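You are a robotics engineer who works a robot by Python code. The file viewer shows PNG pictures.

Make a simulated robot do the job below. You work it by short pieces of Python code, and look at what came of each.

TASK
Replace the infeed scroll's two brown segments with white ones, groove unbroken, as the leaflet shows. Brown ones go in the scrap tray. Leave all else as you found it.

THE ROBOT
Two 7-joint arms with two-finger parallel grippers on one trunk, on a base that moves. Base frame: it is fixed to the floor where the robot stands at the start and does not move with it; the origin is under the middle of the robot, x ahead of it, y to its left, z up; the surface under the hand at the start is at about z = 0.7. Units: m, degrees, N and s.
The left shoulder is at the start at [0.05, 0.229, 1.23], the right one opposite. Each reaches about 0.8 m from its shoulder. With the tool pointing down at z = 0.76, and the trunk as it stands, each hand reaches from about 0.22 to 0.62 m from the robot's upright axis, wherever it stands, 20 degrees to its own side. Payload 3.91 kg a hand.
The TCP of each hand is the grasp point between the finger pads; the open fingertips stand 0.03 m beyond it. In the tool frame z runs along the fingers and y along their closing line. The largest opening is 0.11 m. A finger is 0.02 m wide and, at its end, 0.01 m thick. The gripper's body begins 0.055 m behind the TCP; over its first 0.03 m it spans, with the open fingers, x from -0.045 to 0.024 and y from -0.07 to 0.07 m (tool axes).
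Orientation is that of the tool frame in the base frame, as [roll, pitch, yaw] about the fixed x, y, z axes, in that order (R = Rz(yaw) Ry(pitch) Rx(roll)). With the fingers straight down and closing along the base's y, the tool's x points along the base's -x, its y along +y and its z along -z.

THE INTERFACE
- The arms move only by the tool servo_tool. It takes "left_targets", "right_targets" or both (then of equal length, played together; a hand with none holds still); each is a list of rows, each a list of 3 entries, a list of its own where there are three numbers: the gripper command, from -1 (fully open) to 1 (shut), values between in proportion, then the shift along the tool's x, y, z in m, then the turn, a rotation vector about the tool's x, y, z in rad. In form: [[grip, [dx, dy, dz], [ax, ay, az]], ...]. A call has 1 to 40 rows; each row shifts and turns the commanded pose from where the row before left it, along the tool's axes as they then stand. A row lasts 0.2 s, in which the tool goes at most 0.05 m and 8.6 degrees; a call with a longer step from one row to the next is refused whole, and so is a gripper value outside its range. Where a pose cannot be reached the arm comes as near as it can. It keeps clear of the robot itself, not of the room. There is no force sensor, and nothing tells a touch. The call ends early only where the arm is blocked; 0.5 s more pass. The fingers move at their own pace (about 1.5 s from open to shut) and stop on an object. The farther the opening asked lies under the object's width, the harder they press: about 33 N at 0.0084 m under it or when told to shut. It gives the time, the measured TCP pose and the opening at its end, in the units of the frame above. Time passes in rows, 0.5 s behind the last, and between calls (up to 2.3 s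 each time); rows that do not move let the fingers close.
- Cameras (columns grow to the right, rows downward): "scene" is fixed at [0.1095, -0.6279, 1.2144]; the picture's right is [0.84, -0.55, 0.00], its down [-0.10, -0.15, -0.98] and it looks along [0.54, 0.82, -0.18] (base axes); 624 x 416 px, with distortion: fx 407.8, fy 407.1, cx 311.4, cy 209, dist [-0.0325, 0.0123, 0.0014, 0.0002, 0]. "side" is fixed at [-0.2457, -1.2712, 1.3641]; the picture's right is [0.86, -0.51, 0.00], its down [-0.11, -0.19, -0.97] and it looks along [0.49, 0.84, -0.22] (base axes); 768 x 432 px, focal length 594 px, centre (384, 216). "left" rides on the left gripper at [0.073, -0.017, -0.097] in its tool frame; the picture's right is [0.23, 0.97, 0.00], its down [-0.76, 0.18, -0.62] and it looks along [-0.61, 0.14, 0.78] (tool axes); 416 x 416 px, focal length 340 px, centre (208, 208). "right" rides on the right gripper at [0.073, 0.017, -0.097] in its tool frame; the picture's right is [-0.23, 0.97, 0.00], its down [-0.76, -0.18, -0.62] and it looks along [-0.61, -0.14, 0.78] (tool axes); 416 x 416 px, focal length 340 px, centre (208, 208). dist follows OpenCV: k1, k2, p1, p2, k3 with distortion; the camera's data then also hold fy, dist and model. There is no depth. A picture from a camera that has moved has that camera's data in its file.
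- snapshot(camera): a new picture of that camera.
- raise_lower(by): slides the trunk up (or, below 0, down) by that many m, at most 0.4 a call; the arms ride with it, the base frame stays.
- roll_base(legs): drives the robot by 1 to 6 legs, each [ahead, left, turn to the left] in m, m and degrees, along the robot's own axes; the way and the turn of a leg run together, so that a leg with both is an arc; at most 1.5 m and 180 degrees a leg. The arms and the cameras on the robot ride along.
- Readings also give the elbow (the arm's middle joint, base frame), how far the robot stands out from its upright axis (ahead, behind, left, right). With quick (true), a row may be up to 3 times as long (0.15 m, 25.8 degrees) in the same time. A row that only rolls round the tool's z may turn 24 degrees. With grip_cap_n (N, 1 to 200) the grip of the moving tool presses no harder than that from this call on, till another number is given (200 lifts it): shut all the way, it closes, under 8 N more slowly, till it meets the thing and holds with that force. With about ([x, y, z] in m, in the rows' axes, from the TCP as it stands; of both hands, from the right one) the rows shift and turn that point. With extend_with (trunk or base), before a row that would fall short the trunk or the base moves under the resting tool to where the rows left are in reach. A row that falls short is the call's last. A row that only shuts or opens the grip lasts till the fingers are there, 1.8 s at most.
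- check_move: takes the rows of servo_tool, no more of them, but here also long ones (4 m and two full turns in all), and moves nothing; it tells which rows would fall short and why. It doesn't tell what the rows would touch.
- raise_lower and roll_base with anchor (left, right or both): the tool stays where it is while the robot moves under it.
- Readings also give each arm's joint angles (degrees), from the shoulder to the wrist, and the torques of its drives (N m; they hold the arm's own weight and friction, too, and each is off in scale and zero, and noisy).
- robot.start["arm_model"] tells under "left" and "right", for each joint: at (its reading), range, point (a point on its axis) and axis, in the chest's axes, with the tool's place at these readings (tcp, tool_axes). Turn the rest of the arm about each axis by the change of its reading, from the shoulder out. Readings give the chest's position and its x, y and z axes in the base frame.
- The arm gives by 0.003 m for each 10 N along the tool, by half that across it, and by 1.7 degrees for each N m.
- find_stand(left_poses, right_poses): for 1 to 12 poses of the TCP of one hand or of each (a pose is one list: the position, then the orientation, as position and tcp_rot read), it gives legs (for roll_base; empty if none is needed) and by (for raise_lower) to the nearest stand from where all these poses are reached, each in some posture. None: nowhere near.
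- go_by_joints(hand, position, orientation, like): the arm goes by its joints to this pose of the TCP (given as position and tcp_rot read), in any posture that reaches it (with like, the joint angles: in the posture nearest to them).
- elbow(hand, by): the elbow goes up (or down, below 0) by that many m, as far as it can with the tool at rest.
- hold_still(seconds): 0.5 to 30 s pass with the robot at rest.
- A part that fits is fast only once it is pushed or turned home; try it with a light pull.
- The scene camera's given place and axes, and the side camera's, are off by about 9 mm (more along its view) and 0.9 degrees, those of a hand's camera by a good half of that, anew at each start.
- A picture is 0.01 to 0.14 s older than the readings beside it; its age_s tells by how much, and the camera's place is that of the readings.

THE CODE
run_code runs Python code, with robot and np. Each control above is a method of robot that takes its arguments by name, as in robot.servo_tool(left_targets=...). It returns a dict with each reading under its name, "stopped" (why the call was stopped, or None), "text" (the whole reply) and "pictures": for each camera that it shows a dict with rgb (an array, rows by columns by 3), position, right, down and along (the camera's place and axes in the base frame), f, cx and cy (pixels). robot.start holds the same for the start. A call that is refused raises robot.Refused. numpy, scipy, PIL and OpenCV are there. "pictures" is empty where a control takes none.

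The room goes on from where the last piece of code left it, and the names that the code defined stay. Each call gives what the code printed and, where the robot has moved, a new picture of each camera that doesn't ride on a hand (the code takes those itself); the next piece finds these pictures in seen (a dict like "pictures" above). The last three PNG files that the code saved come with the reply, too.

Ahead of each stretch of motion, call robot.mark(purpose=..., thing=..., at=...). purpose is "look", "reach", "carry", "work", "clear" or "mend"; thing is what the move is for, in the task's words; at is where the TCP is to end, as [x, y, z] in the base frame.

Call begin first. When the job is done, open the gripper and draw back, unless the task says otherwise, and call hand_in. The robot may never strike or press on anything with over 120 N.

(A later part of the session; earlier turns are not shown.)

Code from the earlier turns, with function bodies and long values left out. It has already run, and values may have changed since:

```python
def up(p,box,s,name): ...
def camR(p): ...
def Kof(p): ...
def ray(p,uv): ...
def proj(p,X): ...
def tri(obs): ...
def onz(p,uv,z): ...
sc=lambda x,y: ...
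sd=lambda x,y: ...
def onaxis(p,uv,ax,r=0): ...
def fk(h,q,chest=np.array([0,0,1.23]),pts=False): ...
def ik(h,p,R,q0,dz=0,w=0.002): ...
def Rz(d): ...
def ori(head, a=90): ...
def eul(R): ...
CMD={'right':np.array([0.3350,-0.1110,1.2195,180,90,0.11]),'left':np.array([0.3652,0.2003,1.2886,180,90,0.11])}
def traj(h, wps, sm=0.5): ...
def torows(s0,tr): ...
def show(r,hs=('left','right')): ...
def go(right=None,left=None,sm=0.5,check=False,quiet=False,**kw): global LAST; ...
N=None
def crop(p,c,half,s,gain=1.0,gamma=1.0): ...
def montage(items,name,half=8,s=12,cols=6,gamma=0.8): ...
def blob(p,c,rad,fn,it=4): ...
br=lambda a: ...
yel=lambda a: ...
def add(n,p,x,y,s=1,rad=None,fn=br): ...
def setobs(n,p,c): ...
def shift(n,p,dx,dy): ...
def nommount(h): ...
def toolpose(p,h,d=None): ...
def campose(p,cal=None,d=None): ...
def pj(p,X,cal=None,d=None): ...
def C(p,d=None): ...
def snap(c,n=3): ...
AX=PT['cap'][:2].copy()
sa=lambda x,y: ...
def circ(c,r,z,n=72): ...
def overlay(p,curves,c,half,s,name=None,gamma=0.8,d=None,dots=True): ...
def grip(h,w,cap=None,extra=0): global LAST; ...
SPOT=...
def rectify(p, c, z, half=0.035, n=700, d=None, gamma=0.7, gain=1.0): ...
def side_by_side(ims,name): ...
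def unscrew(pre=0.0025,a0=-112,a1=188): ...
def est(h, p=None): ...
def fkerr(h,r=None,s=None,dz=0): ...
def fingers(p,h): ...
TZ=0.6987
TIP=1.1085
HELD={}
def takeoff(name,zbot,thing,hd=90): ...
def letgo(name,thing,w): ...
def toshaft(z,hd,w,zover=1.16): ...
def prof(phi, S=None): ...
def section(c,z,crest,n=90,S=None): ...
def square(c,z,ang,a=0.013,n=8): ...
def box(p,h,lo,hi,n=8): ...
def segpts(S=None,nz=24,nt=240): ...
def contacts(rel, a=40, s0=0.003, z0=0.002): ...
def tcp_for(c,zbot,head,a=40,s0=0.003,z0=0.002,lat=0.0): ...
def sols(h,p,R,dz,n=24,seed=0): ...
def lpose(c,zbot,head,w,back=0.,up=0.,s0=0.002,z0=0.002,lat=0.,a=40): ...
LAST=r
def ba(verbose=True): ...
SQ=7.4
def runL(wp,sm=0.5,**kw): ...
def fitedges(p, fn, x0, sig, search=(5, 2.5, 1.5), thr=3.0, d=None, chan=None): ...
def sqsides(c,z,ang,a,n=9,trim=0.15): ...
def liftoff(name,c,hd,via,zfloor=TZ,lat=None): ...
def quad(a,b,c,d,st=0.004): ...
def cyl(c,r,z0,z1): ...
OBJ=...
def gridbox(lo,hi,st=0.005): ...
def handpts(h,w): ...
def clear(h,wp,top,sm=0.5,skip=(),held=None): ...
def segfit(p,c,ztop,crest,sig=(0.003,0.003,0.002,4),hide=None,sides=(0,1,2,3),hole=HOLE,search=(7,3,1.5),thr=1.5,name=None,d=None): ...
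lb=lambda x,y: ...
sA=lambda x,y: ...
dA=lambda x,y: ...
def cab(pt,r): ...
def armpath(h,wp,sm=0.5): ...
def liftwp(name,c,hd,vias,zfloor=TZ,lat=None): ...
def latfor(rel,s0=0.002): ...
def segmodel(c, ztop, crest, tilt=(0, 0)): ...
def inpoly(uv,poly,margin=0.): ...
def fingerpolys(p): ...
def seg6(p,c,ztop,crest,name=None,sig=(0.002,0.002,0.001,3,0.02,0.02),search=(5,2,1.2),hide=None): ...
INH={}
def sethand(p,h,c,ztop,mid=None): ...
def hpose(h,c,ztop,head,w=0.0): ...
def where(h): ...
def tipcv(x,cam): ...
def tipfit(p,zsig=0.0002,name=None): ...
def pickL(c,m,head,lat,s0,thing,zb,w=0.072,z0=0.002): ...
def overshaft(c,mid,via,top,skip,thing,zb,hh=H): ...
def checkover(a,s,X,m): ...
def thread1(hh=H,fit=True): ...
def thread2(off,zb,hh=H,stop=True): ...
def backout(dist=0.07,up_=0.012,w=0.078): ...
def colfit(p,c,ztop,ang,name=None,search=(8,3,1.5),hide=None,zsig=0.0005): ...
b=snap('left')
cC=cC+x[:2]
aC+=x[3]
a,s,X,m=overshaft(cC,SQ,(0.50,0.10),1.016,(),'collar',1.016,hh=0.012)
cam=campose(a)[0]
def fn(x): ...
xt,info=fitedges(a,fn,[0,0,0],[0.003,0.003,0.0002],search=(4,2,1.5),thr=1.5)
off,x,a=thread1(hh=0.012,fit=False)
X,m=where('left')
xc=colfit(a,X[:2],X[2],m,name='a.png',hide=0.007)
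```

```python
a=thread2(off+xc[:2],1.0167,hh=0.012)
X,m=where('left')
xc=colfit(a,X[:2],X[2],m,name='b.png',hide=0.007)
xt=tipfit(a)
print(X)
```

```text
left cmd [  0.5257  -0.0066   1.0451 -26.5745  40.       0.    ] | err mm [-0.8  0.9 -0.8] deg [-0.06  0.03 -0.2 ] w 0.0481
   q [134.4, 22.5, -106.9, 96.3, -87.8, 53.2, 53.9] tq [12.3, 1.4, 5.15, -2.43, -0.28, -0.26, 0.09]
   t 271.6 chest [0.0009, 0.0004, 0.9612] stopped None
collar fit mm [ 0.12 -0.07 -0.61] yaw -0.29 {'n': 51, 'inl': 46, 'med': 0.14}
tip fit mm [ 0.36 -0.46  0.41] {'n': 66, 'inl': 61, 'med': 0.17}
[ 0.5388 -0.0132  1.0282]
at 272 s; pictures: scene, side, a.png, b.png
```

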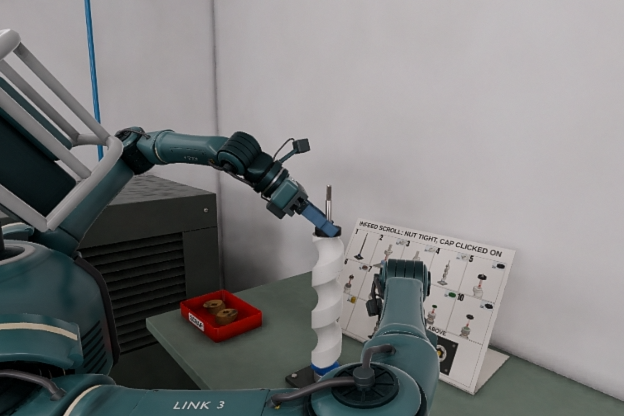

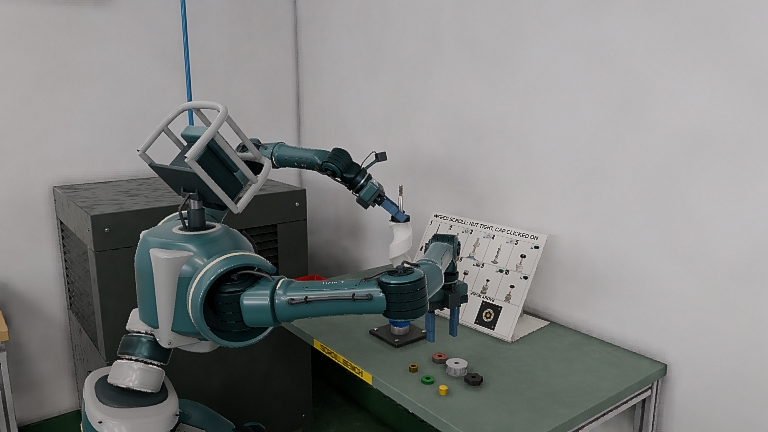

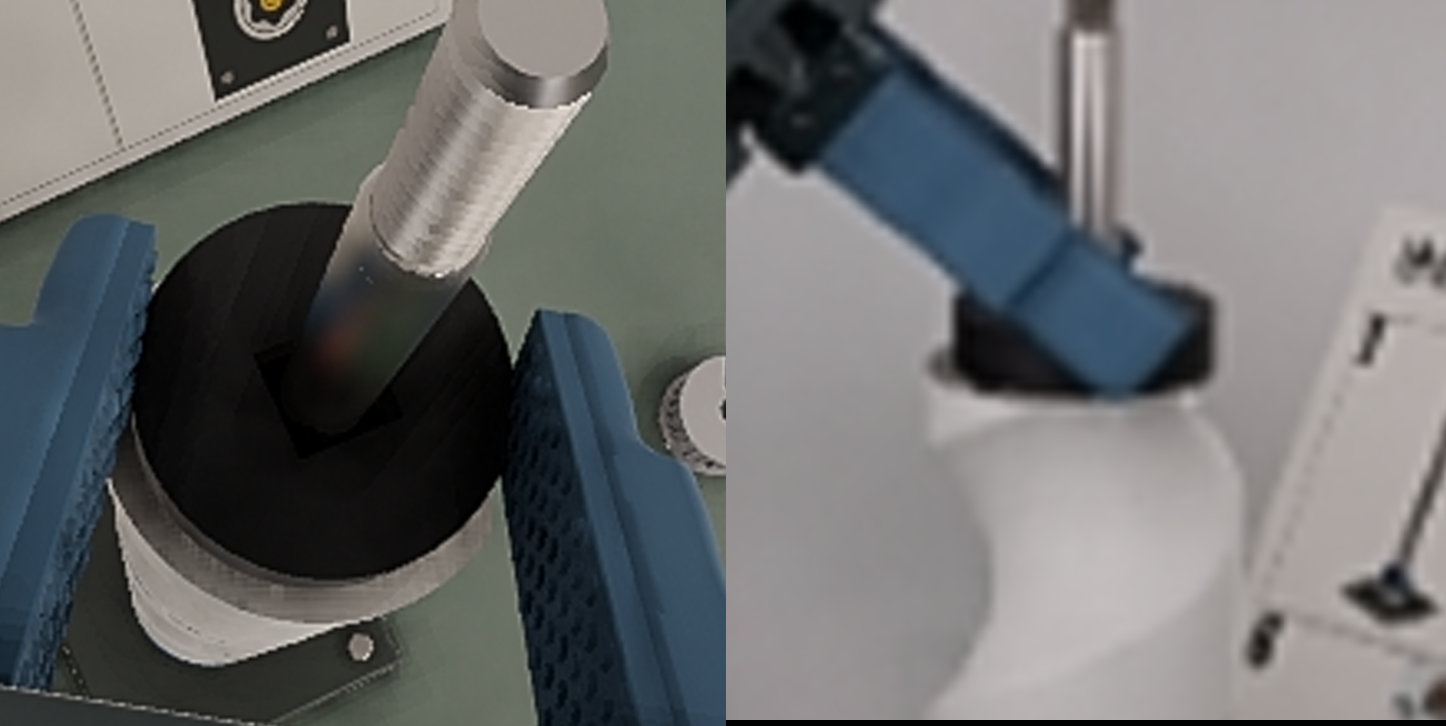

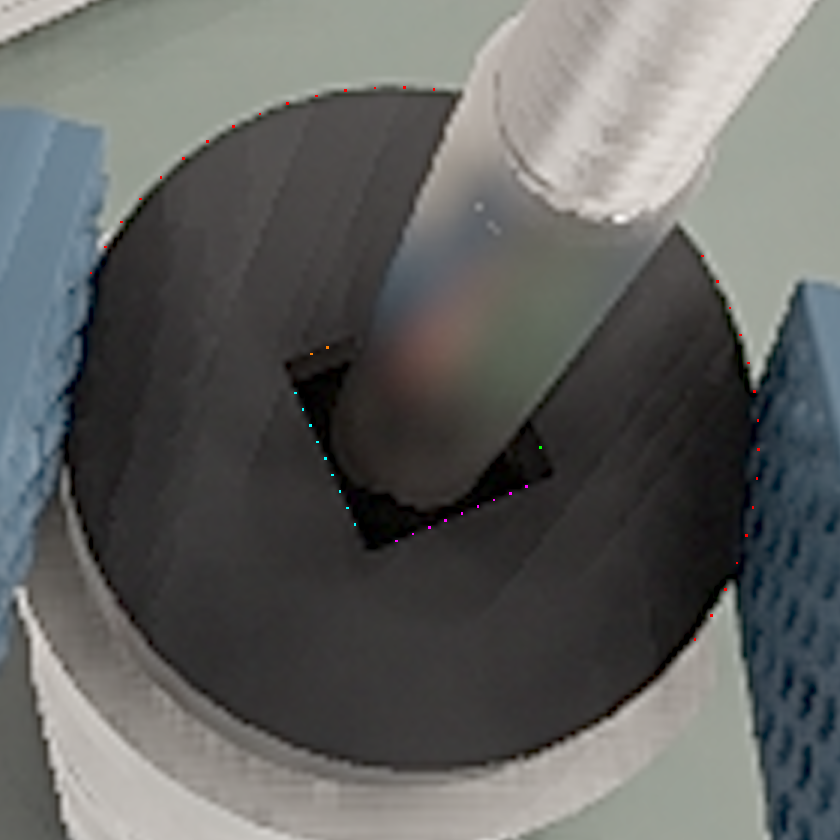

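```python
wl=[(backout(0.06,0.012,0.07),0.1),([0.38,0.17,1.03,-26,40,0.07],0.2)]
sv=CMD['left'].copy(); CMD['left'][5]=0.07
o=armpath('left',wl); clear('left',wl,1.028)
CMD['left']=sv
print(LAST['right_position'],LAST['right_tcp_rot'],CMD['right'],LAST['right_joint angles'],LAST['right_elbow'] if 'right_elbow' in LAST else [k for k in LAST])
wr=[([0.545,-0.19,0.765,90,90,0.054],0.12)]
go(right=wr+[([N,N,0.7319,N,N,N],0.05)],check=True)
r=snap('right'); crop(r,(208,208),208,2,gamma=0.7).save('a.png')
side_by_side([crop(HELD['bearing'][k],(222,180),90,3,gamma=0.7) for k in('on','down','free')],'b.png')
for k in HELD: print(k,{q:(HELD[k][q]['cmd']['right'].round(4),np.round((np.array(HELD[k][q]['read']['right_position'])-HELD[k][q]['cmd']['right'][:3])*1e3,1),HELD[k][q]['read']['right_grip_width']) for q in HELD[k] if q!='off' and isinstance(HELD[k][q],dict)})
```

```text
q min [ 135.   23. -107.   97.  -88.   53.   48.] max [ 149.   65. -106.  134.  -82.   64.   58.] cab gap 0.043 err 0.0 end [ 148.84   65.06 -106.45  133.69  -82.25   64.41   48.19    0.04    0.      0.13    0.5     1.08]
{('finger', 'scroll'): (np.float64(4.9), 0.03)}
[0.5196, -0.2295, 0.8106] [-179.9, 0.0, 89.9] [ 0.52  -0.23   0.81  90.    90.     0.054] [98.3, 42.4, -95.0, 86.6, -83.9, 91.0, -46.1] [0.2888, -0.4238, 0.9919]
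9 rows; every row is in reach
green {'on': (array([ 0.5388, -0.0132,  1.1045, 90.    , 90.    ,  0.    ]), array([-0.6, -0.2,  1.4]), 0.0288), 'down': (array([ 0.46  , -0.26  ,  0.7302, 90.    , 90.    ,  0.    ]), array([ 0.4, -2. ,  1.5]), 0.0288), 'free': (array([ 0.46  , -0.26  ,  0.7302, 90.    , 90.    ,  0.046 ]), array([ 0.3, -1.9,  1.5]), 0.0457)}
pulley {'on': (array([ 0.5388, -0.0132,  1.0815, 90.    , 90.    ,  0.    ]), array([-1. , -1.8,  0.7]), 0.049), 'down': (array([ 0.545 , -0.255 ,  0.7297, 90.    , 90.    ,  0.    ]), array([ 0.5, -0.6,  0.6]), 0.049), 'free': (array([ 0.545 , -0.255 ,  0.7297, 90.    , 90.    ,  0.066 ]), array([ 0.5, -0.7,  1.1]), 0.0659)}
brass {'on': (array([ 0.5388, -0.0132,  1.0705, 90.    , 90.    ,  0.    ]), array([ 0.3, -1.2,  1.5]), 0.0197), 'down': (array([ 0.46  , -0.2   ,  0.7302, 90.    , 90.    ,  0.    ]), array([ 0.8, -0.6,  1.8]), 0.0197), 'free': (array([ 0.46  , -0.2   ,  0.7302, 90.    , 90.    ,  0.038 ]), array([-1. , -2.4,  1.4]), 0.0376)}
bearing {'on': (array([ 0.5388, -0.0141,  1.0617, 90.    , 90.    ,  0.    ]), array([-0.2, -0.2,  2. ]), 0.0354), 'down': (array([ 0.545 , -0.19  ,  0.7319, 90.    , 90.    ,  0.    ]), array([0.6, 0.5, 1.5]), 0.0354), 'free': (array([ 0.545 , -0.19  ,  0.7319, 90.    , 90.    ,  0.054 ]), array([-0.5,  0.9,  0.4]), 0.0538)}
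collar {'on': (array([ 0.52 , -0.23 ,  0.81 , 90.   , 90.   ,  0.054]), array([-0.6,  0.6,  0.8]), 0.0538), 'over': (array([ 0.52 , -0.23 ,  0.81 , 90.   , 90.   ,  0.054]), array([-0.5,  0.6,  0.7]), 0.0538), 'down': (array([ 0.52 , -0.23 ,  0.81 , 90.   , 90.   ,  0.054]), array([-0.5,  0.6,  0.7]), 0.0538), 'free': (array([ 0.52 , -0.23 ,  0.81 , 90.   , 90.   ,  0.054]), array([-0.5,  0.6,  0.7]), 0.0538)}
W1 {'on': (array([ 0.52 , -0.23 ,  0.81 , 90.   , 90.   ,  0.054]), array([-0.5,  0.6,  0.7]), 0.0538), 'down': (array([ 0.52 , -0.23 ,  0.81 , 90.   , 90.   ,  0.054]), array([-0.5,  0.6,  0.7]), 0.0538), 'free': (array([ 0.52 , -0.23 ,  0.81 , 90.   , 90.   ,  0.054]), array([-0.5,  0.6,  0.7]), 0.0538)}
B1 {'on': (array([ 0.52 , -0.23 ,  0.81 , 90.   , 90.   ,  0.054]), array([-0.5,  0.6,  0.7]), 0.0538), 'air': (array([ 0.52 , -0.23 ,  0.81 , 90.   , 90.   ,  0.054]), array([-0.5,  0.5,  0.7]), 0.0538)}
W2 {'on': (array([ 0.52 , -0.23 ,  0.81 , 90.   , 90.   ,  0.054]), array([-0.6,  0.4,  0.7]), 0.0538), 'down': (array([ 0.52 , -0.23 ,  0.81 , 90.   , 90.   ,  0.054]), array([-0.5,  0.6,  0.7]), 0.0538), 'free': (array([ 0.52 , -0.23 ,  0.81 , 90.   , 90.   ,  0.054]), array([-0.5,  0.5,  0.8]), 0.0538)}
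B2 {'on': (array([ 0.52 , -0.23 ,  0.81 , 90.   , 90.   ,  0.054]), array([-0.5,  0.6,  0.8]), 0.0538)}
S1 {'on': (array([ 0.52 , -0.23 ,  0.81 , 90.   , 90.   ,  0.054]), array([-0.5,  0.6,  0.7]), 0.0538)}
at 272 s; pictures: scene, side, a.png, b.png
```

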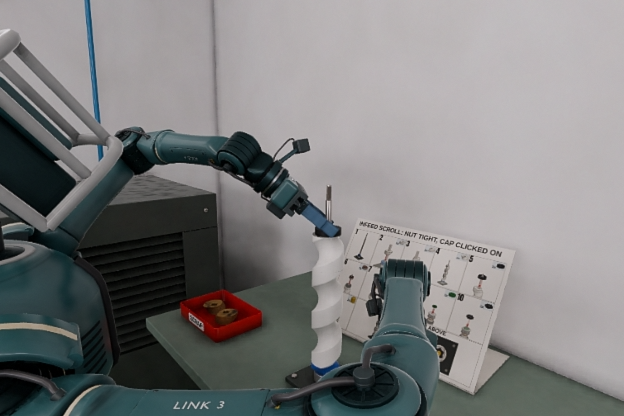

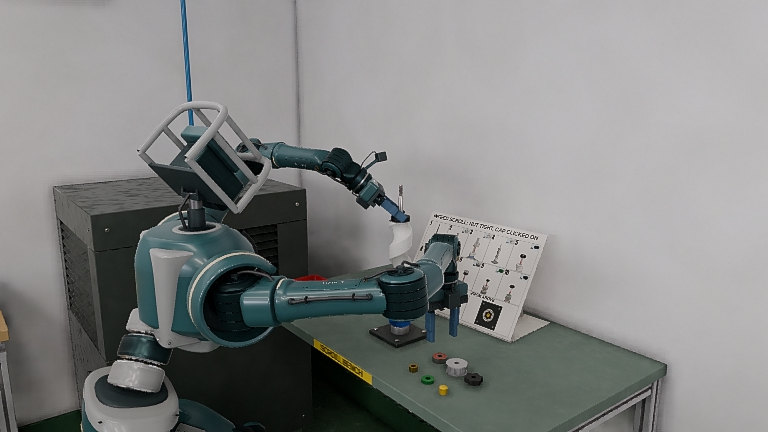

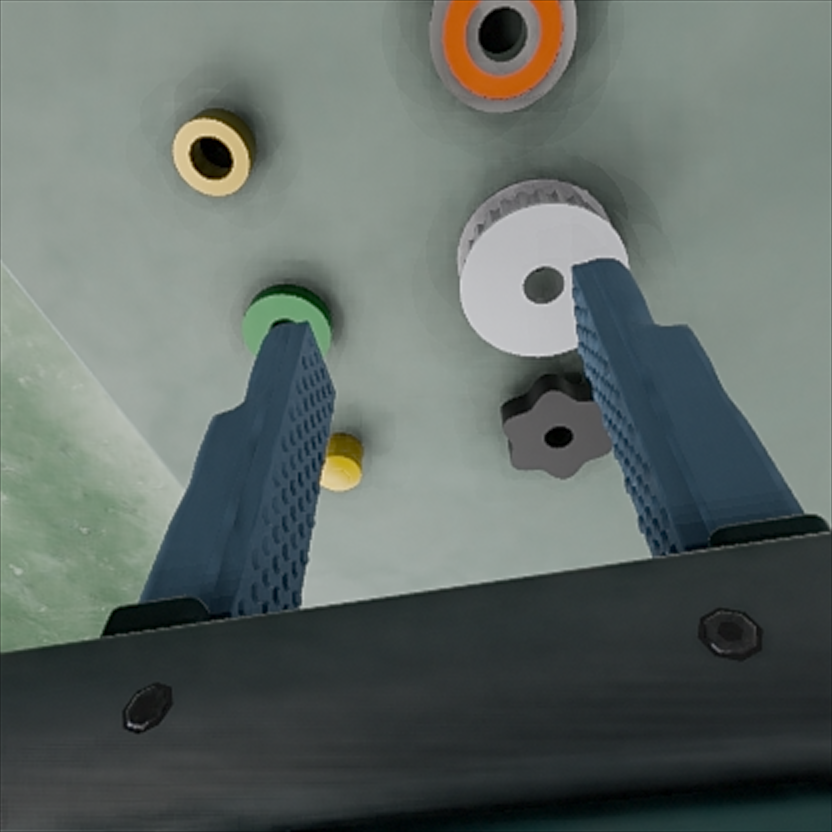

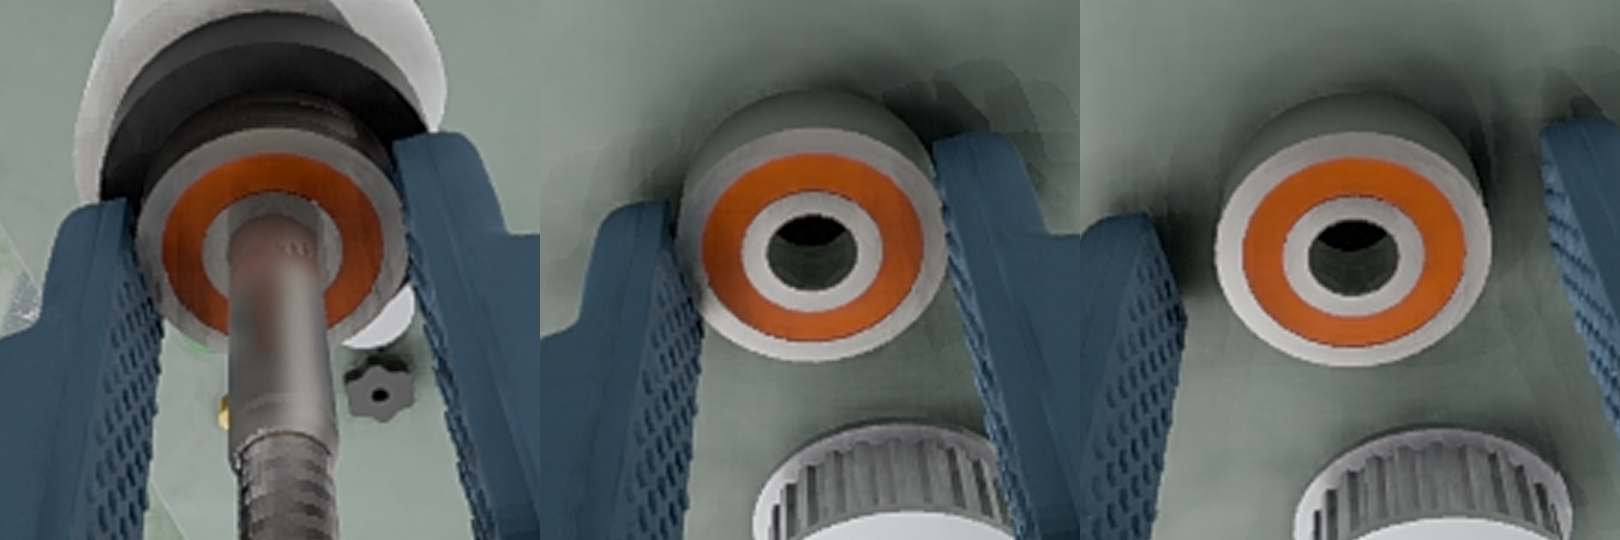

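```python
RING={'bearing':dict(h=0.011,r=[0.018,0.0146,0.009,0.006]),'brass':dict(h=0.012,r=[0.010,0.006]),'pulley':dict(h=0.022,r=[0.025,0.006]),'green':dict(h=0.008,r=[0.015,0.006])}
def vis_mask(p,X,h='right',m=0.001):
    # hide points behind fingers / body (ray test against boxes in tool frame)
    t,R=toolpose(p,h); cam=(campose(p)[0]-t)@R; Y=(X-t)@R; w=p['read'][h+'_grip_width']
    ok=np.ones(len(X),bool)
    for s_ in np.linspace(0.02,0.995,120):
        Q=cam+(Y-cam)*s_
        th=np.where(Q[:,2]>0.008,0.011,0.02)
        ok&=~((np.abs(Q[:,0])<0.01+m)&(np.abs(Q[:,1])>w/2-m)&(np.abs(Q[:,1])<w/2+th+m)&(Q[:,2]<0.03+m)&(Q[:,2]>-0.06))
        ok&=~((Q[:,0]<0.026)&(Q[:,2]<-0.053))
    return ok
def shaft_mask(p,X,r=0.007,ztop=None):
    cam=campose(p)[0]; ok=np.ones(len(X),bool)
    for s_ in np.linspace(0.02,0.99,150):
        Q=cam+(X-cam)*s_; ok&=~((np.linalg.norm(Q[:,:2]-AX,axis=1)<r)&(Q[:,2]<TIP+0.001))
    return ok
def ringfit(p,name,c,ztop,img=None,search=(8,3,1.5),zsig=0.0005,freer=False,shaft=False,half=60):
    rr=RING[name]['r']; c=np.array(c,float)
    def cv(x): return [circ(c+x[:2],r+(x[3+i] if freer else 0),ztop+x[2],61)[:-1] for i,r in enumerate(rr)]
    n=3+(len(rr) if freer else 0); x=np.zeros(n)
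    M=[vis_mask(p,q)&(shaft_mask(p,q) if shaft else True) for q in cv(x)]
    x,info=fitedges(p,lambda x:[(q,True,m) for q,m in zip(cv(x),M)],x,[0.003,0.003,zsig]+[0.001]*(n-3),search=search,thr=2)
    print(name,'fit mm',np.round(x*1e3,2),info)
    if img is not None:
        im=overlay(p,[q[m] for q,m in zip(cv(x),M) if m.any()],pj(p,[*c,ztop])[0],half,360/half,img or None,gamma=0.7); IM.append(im)
    return x
IM=[]
for k in RING:
    p=HELD[k]['free']; ringfit(p,k,SPOT[k],TZ+RING[k]['h'],img='',freer=True,zsig=0.00001,search=(6,3,1.5))
side_by_side(IM[:2],'a.png'); side_by_side(IM[2:],'b.png')
```

```text
bearing fit mm [0.07 0.19 0.   0.66 0.51 0.59 0.13] {'n': 240, 'inl': 239, 'med': 0.08}
brass fit mm [ 0.47  2.17 -0.    0.43  0.01] {'n': 120, 'inl': 120, 'med': 0.07}
pulley fit mm [ 0.24  1.66 -0.   -0.19  0.07] {'n': 120, 'inl': 118, 'med': 0.1}
green fit mm [ 0.19  1.05 -0.   -0.23  0.01] {'n': 119, 'inl': 118, 'med': 0.06}
at 272 s; pictures: a.png, b.png
```

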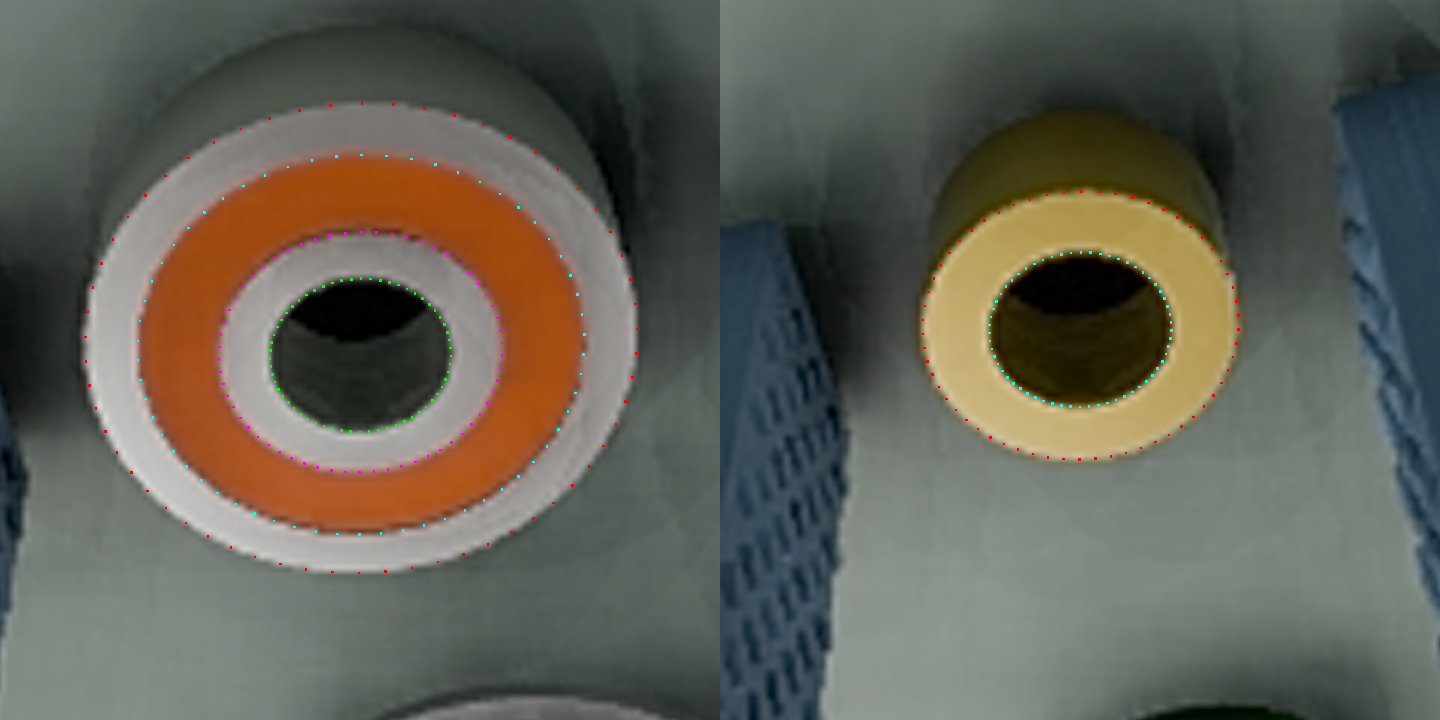

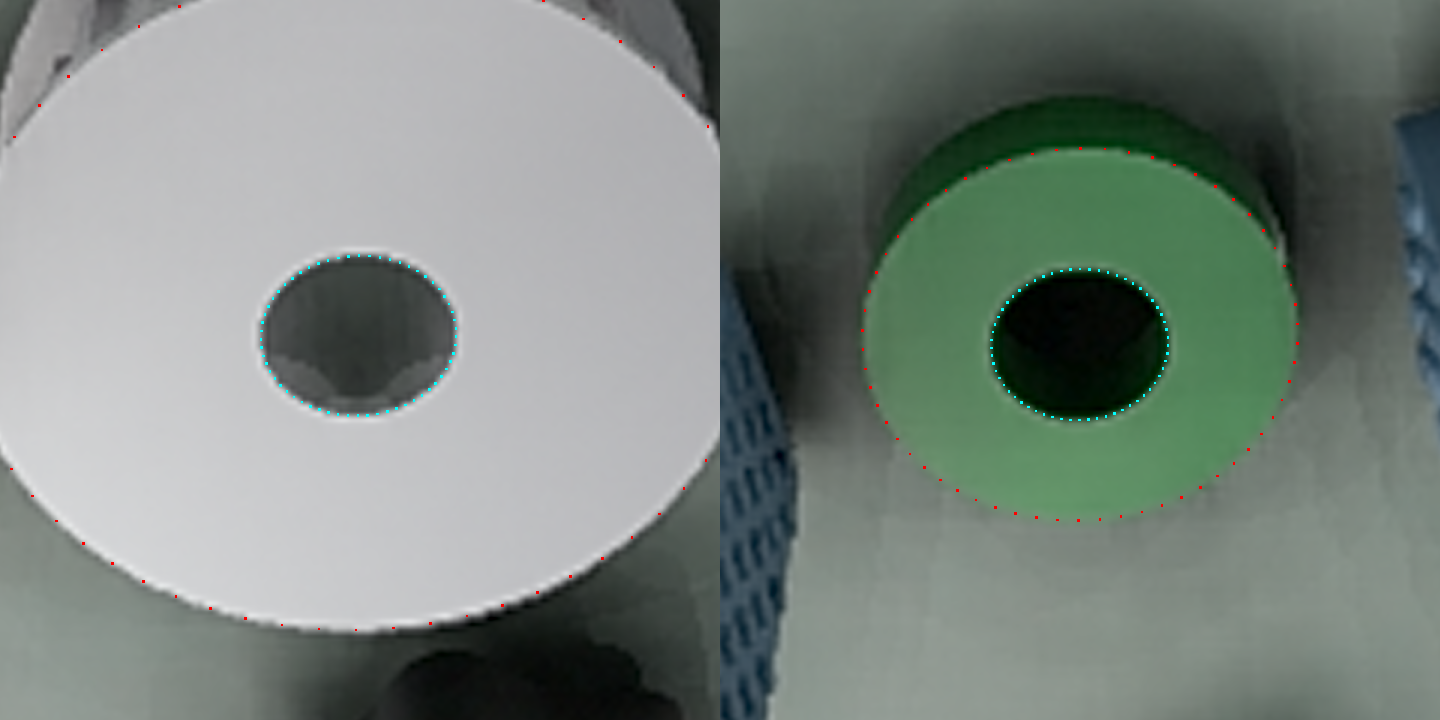

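```python
RING['bearing']['r']=[0.0185,0.015,0.0095,0.0061]; RING['brass']['r']=[0.0105,0.0061]; RING['pulley']['r']=[0.025,0.0061]; RING['green']['r']=[0.015,0.0061]
def ringh(p,name,c,ztop,img=False):
    R0=RING[name]['r']; cam=campose(p)[0]; c=np.array(c,float); v=(cam[:2]-c)/np.linalg.norm(cam[:2]-c)
    def cv(x): return [circ(c+x[:2],r,ztop+x[2],61)[:-1] for r in R0]+[circ(c+x[:2],R0[0],ztop+x[2]-RING[name]['h']-x[3],61)[:-1]]
    M=[vis_mask(p,q) for q in cv(np.zeros(4))]; q=cv(np.zeros(4))[-1]; M[-1]&=((q[:,:2]-c)@v)>0.55*R0[0]
    x,info=fitedges(p,lambda x:[(q,True,m) for q,m in zip(cv(x),M)],np.zeros(4),[0.003,0.003,0.002,0.002],search=(5,2.5,1.5),thr=1.5)
    print(name,np.round(x*1e3,2),info)
    if img: IM.append(overlay(p,[q[m] for q,m in zip(cv(x),M) if m.any()],pj(p,[*c,ztop])[0],80,4.5,None,gamma=0.7))
    return x
IM=[]
for k,d in zip(RING,[(0,0),(0.0005,0.002),(0,0.0016),(0,0.001)]):
    ringh(HELD[k]['free'],k,np.array(SPOT[k])+d,TZ+RING[k]['h'],True)
side_by_side(IM[:2],'a.png'); side_by_side(IM[2:],'b.png')
IM=[]
for k,zt in zip(RING,[1.039,1.051,1.073,1.081]):
    p=HELD[k]['on']; x=ringfit(p,k,AX,zt,img='',zsig=0.002,shaft=True,half=90,search=(5,3,1.5)); print('tip px',pj(p,[*AX,TIP]))
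    if k in('pulley','green'): tipfit(p,zsig=0.002)
side_by_side(IM[2:],'c.png')
```

```text
bearing [0.16 0.78 0.94 0.9 ] {'n': 257, 'inl': 252, 'med': 0.09}
brass [-0.13 -0.45 -0.99 -0.41] {'n': 138, 'inl': 137, 'med': 0.1}
pulley [ 0.17 -0.45 -0.75 -2.3 ] {'n': 139, 'inl': 136, 'med': 0.11}
green [ 0.02 -1.04 -1.78 -0.07] {'n': 139, 'inl': 137, 'med': 0.06}
bearing fit mm [ 0.04 -0.16  0.13] {'n': 123, 'inl': 119, 'med': 0.11}
tip px [[229.9731 325.3804]]
brass fit mm [0.33 2.78 3.68] {'n': 21, 'inl': 19, 'med': 0.15}
tip px [[229.1936 298.1783]]
pulley fit mm [ 0.01  1.31 -0.28] {'n': 34, 'inl': 28, 'med': 0.13}
tip px [[227.6392 267.3428]]
tip fit mm [-0.34  1.39 -0.46] {'n': 69, 'inl': 63, 'med': 0.2}
green fit mm [-0.07 -0.63 -2.18] {'n': 31, 'inl': 29, 'med': 0.14}
tip px [[225.1305 217.5762]]
tip fit mm [ 0.06  0.32 -0.71] {'n': 68, 'inl': 57, 'med': 0.25}
at 272 s; pictures: a.png, b.png, c.png
```

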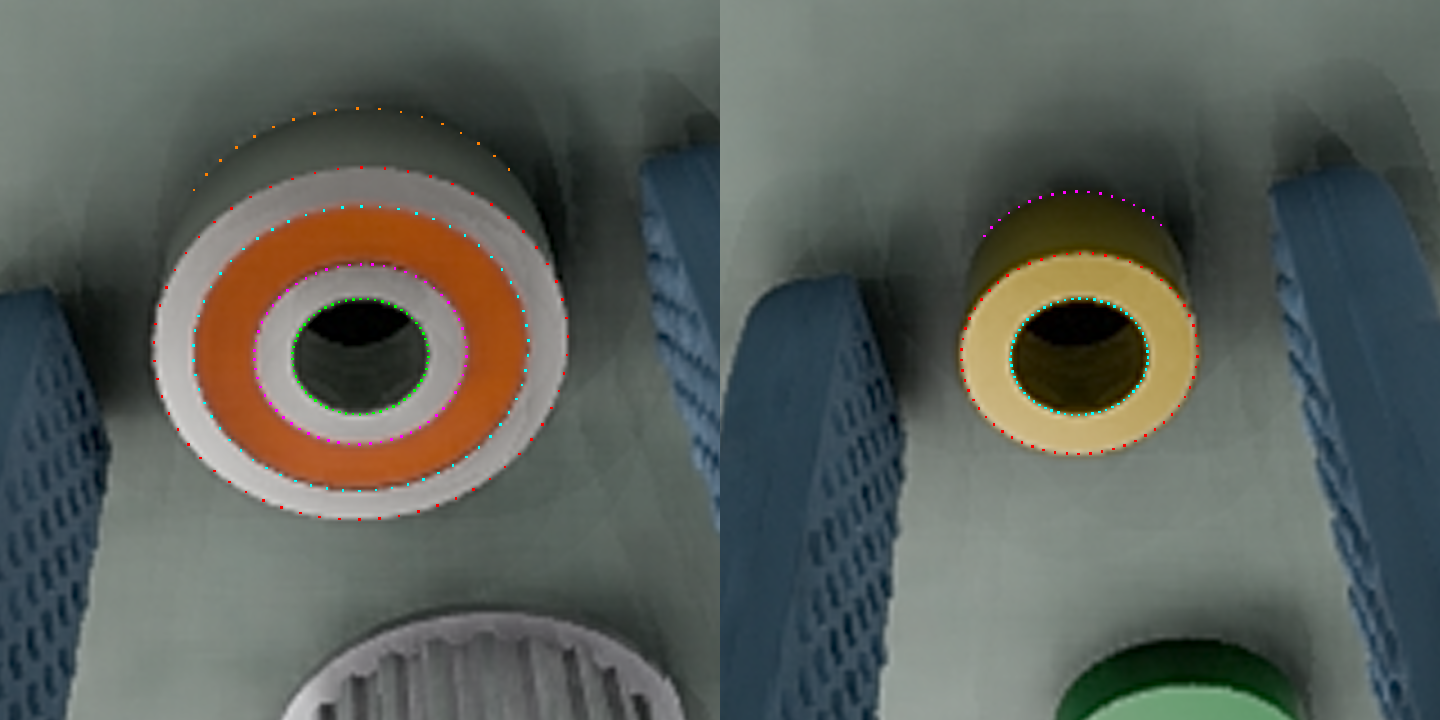

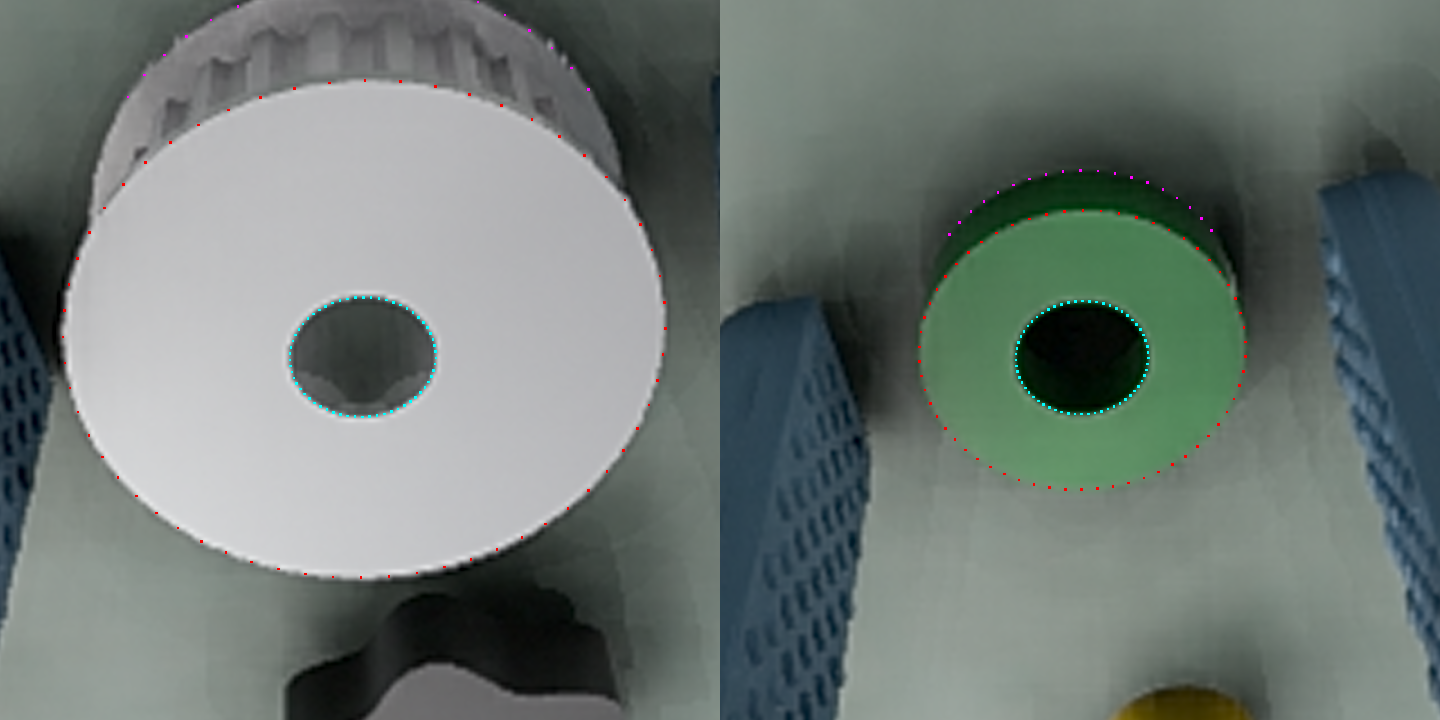

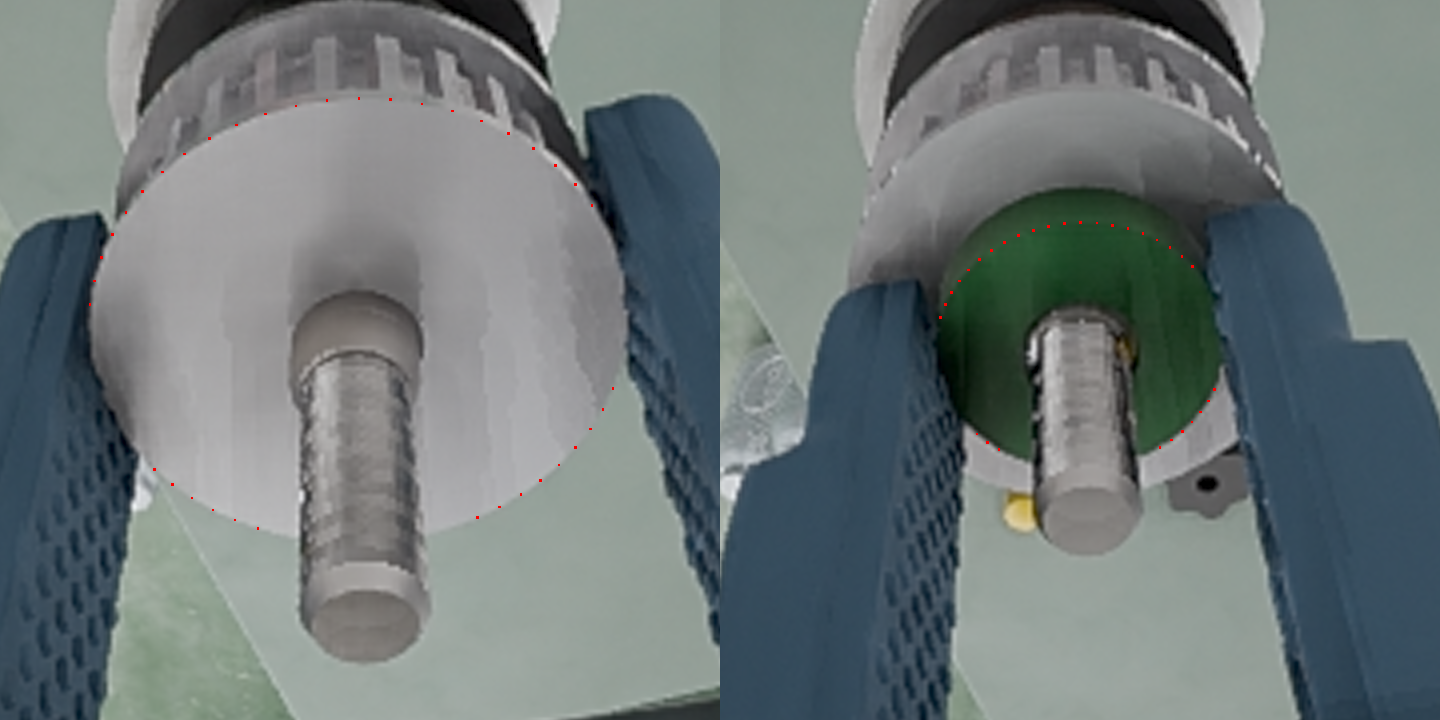

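```python
RING['bearing']['h']=0.012; RING['pulley']['h']=0.020
IM=[]; POS={}
for k in RING:
    x=ringfit(r,k,SPOT[k],TZ+RING[k]['h'],img='',zsig=0.0002,half=45); POS[k]=np.array(SPOT[k])+x[:2]
print(POS)
assert np.linalg.norm(POS['bearing']-SPOT['bearing'])<0.003
robot.mark(purpose='clear',thing='collar',at=[0.38,0.17,1.03])
grip('left',0.07)
wl=[(backout(0.06,0.012,0.07),0.1),([0.38,0.17,1.03,-26,40,0.07],0.2)]
runL(wl)
pb=POS['bearing']
robot.mark(purpose='reach',thing='bearing',at=[pb[0],pb[1],0.7312])
wr=[([pb[0],pb[1],0.765,90,90,0.054],0.12),([N,N,0.7312,N,N,N],0.06)]
go(right=wr,sm=0.4)
a=snap('right'); IM=[]; x=ringfit(a,'bearing',pb,TZ+0.012,img='',zsig=0.002,half=90)
s=snap('scene')
side_by_side([IM[0],crop(s,(329,215),36,10)],'a.png')
```

```text
bearing fit mm [ 0.31  0.95 -0.64] {'n': 181, 'inl': 181, 'med': 0.13}
brass fit mm [ 1.07 -0.57 -0.01] {'n': 120, 'inl': 120, 'med': 0.19}
pulley fit mm [ 1.31 -0.33  2.05] {'n': 104, 'inl': 102, 'med': 0.11}
green fit mm [ 0.71 -1.59 -0.14] {'n': 51, 'inl': 51, 'med': 0.14}
{'bearing': array([ 0.5453, -0.1891]), 'brass': array([ 0.4611, -0.2006]), 'pulley': array([ 0.5463, -0.2553]), 'green': array([ 0.4607, -0.2616])}
left cmd [  0.5257  -0.0066   1.0451 -26.5745  40.       0.07  ] | err mm [-0.9  1.  -0.9] deg [-0.06  0.03 -0.2 ] w 0.0698
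   q [134.4, 22.5, -106.9, 96.3, -87.8, 53.2, 53.8] tq [11.72, 1.08, 5.07, -3.61, -0.48, -0.47, 0.06]
   t 272.4 chest [0.0008, 0.0005, 0.9612] stopped None
11 rows; every row is in reach
left cmd [  0.38   0.17   1.03 -26.    40.     0.07] | err mm [-2.1 -0.6 -0.7] deg [-0.16 -0.03  0.05] w 0.0698
   q [148.9, 65.0, -106.2, 133.9, -82.2, 64.6, 48.6] tq [6.9, -4.91, 4.38, -3.11, -0.48, -0.41, 0.08]
   t 275.0 chest [0.0008, 0.0005, 0.9614] stopped None
right cmd [ 0.5453 -0.1891  0.7312 90.     90.      0.054 ] | err mm [ 0.1  0.7 -0.5] deg [-0.   0.  -0.1] w 0.0538
   q [90.1, 33.4, -97.2, 78.1, -88.5, 83.0, -45.4] tq [14.42, -0.3, 6.1, -0.49, -0.03, -0.19, -0.01]
   t 276.9 chest [0.0008, 0.0005, 0.9614] stopped None
bearing fit mm [-0.51 -0.08 -0.77] {'n': 240, 'inl': 240, 'med': 0.08}
at 277 s; pictures: scene, side, a.png
```

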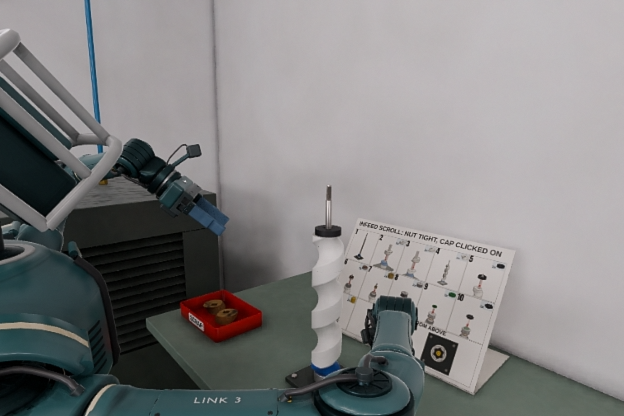

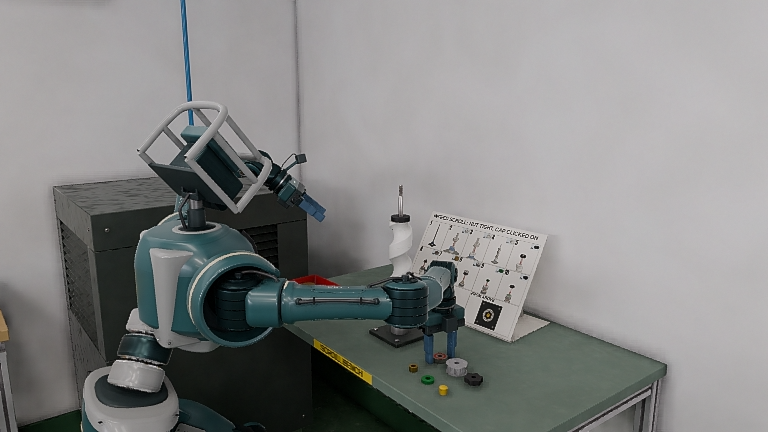

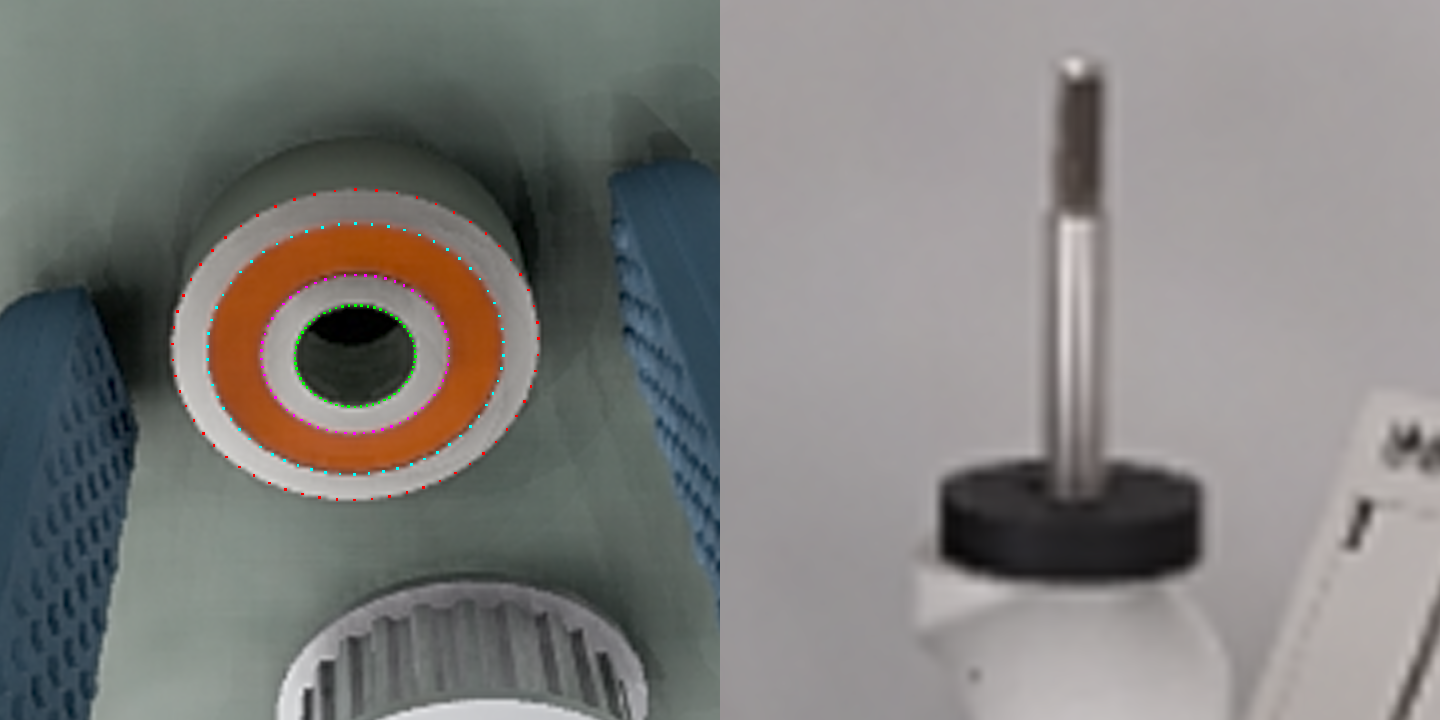

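```python
grip('right',0.0)
a=snap('right'); IM=[]; x=ringfit(a,'bearing',pb,TZ+0.012,img='',zsig=0.002,half=90)
sethand(a,'right',pb+x[:2],TZ+0.012+x[2])
robot.mark(purpose='carry',thing='bearing',at=[float(v) for v in hpose('right',AX,1.040,90)[:3]])
LAST=robot.raise_lower(by=0.27)
for h in CMD: CMD[h][2]+=0.27
DZ=0
show(LAST)
a=snap('right'); X,_=where('right'); x=ringfit(a,'bearing',X[:2],X[2],img='',zsig=0.002,half=90)
side_by_side(IM,'a.png')
```

```text
right cmd [ 0.5453 -0.1891  0.7312 90.     90.      0.    ] | err mm [ 0.1  0.8 -0.7] deg [-0.1  0.  -0.1] w 0.0355
   q [90.1, 33.4, -97.2, 78.1, -88.5, 83.0, -45.4] tq [15.07, 0.44, 6.19, 0.18, 0.03, -0.12, -0.04]
   t 277.7 chest [0.0008, 0.0005, 0.9614] stopped None
bearing fit mm [ 0.05 -0.18 -0.57] {'n': 221, 'inl': 220, 'med': 0.09}
in hand {'p': array([-0.0002,  0.0001,  0.0211]), 'rel': None}
left cmd [  0.38   0.17   1.3  -26.    40.     0.07] | err mm [-1.1  0.3 -0.7] deg [-0.12  0.06  0.05] w 0.0698
   q [150.4, 64.8, -108.0, 133.8, -81.8, 63.9, 48.4] tq [6.85, -5.55, 4.53, -3.03, -0.44, -0.48, 0.0]
right cmd [ 0.5453 -0.1891  1.0012 90.     90.      0.    ] | err mm [ 0.5 -0.  -0.3] deg [-0.   0.  -0.1] w 0.0355
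   q [90.2, 33.4, -97.5, 78.2, -88.3, 82.9, -45.4] tq [15.45, 0.74, 6.58, 0.03, 0.1, -0.02, -0.03]
   t 281.9 chest [-0.0005, 0.0008, 1.2299] stopped None
bearing fit mm [-0.01  0.   -0.02] {'n': 220, 'inl': 208, 'med': 0.12}
at 282 s; pictures: scene, side, a.png
```

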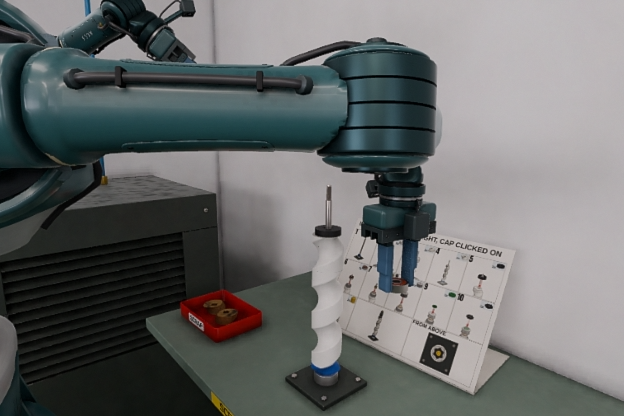

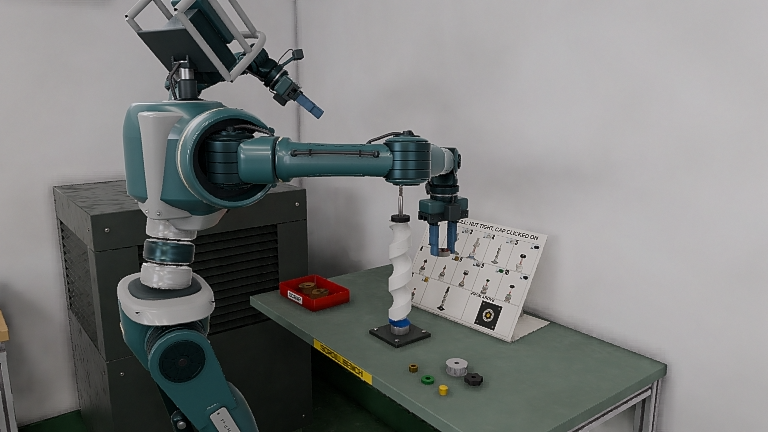

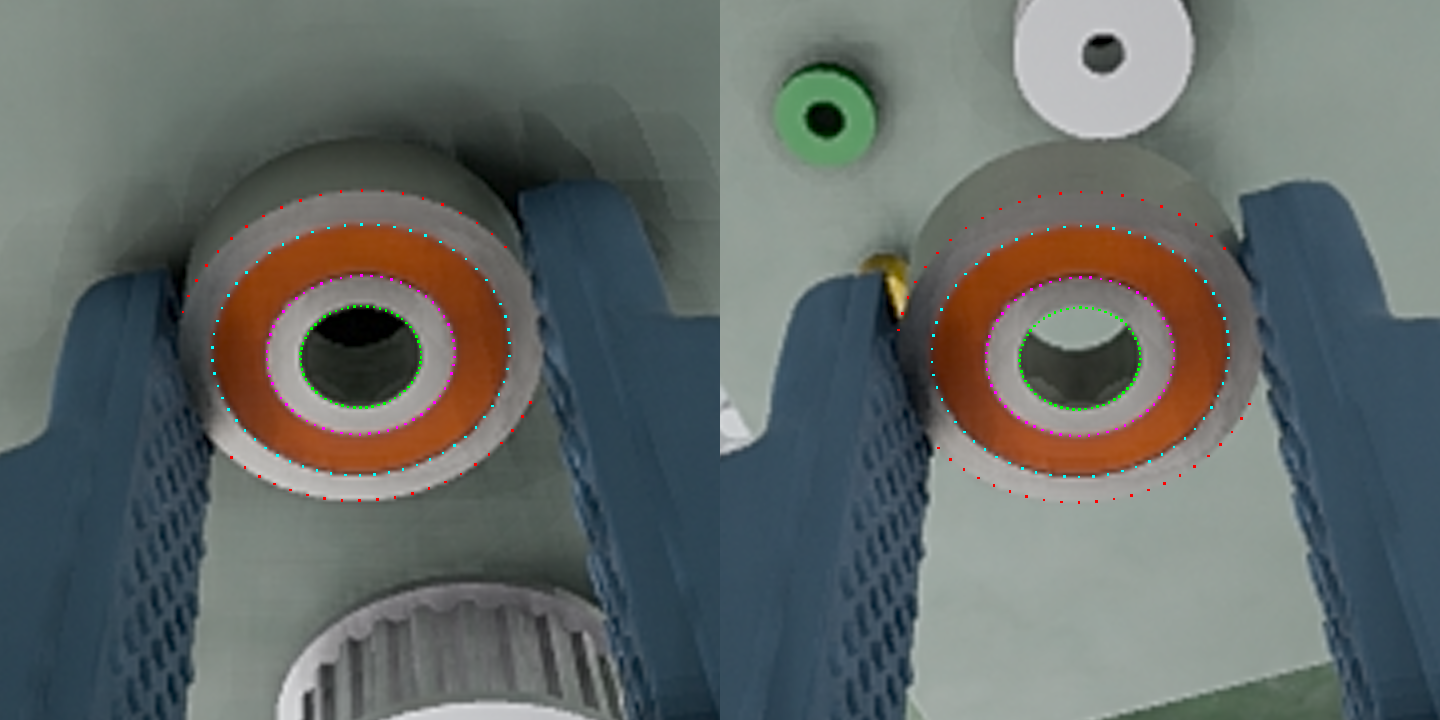

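```python
def near(name,first=None,back=0.03):
    hh=RING[name]['h']
    wp=(first or [])+[(hpose('right',(0.535,-0.135),TIP+hh+0.012,90),0.24),(hpose('right',AX+[0,-back],TIP+hh+0.010,90),0.16)]
    rr=go(right=wp,check=True); assert 'every row' in rr['text']
    go(right=wp)
    a=snap('right'); X,_=where('right'); IM.clear()
    x=ringfit(a,name,X[:2],X[2],img='',zsig=0.0005,half=90,search=(3,1.5))
    xt=tipfit(a,name='b.png',zsig=0.0005)
    IM[0].save('a.png'); return a,x,xt
a,x,xt=near('bearing')
```

```text
9 rows; every row is in reach
right cmd [ 0.5388 -0.0431  1.1516 90.     90.      0.    ] | err mm [-1.1  0.9  0.8] deg [-0.1  0.1 -0.1] w 0.0355
   q [102.8, 11.6, -89.8, 65.4, -79.7, 97.8, -35.5] tq [15.63, 1.56, 6.06, -0.36, -0.01, -0.14, -0.01]
   t 283.9 chest [-0.0006, 0.0009, 1.2299] stopped None
bearing fit mm [-0.02 -0.06 -0.11] {'n': 223, 'inl': 215, 'med': 0.18}
tip fit mm [-0.27 -1.66  0.76] {'n': 64, 'inl': 56, 'med': 0.17}
at 284 s; pictures: scene, side, b.png, a.png
```

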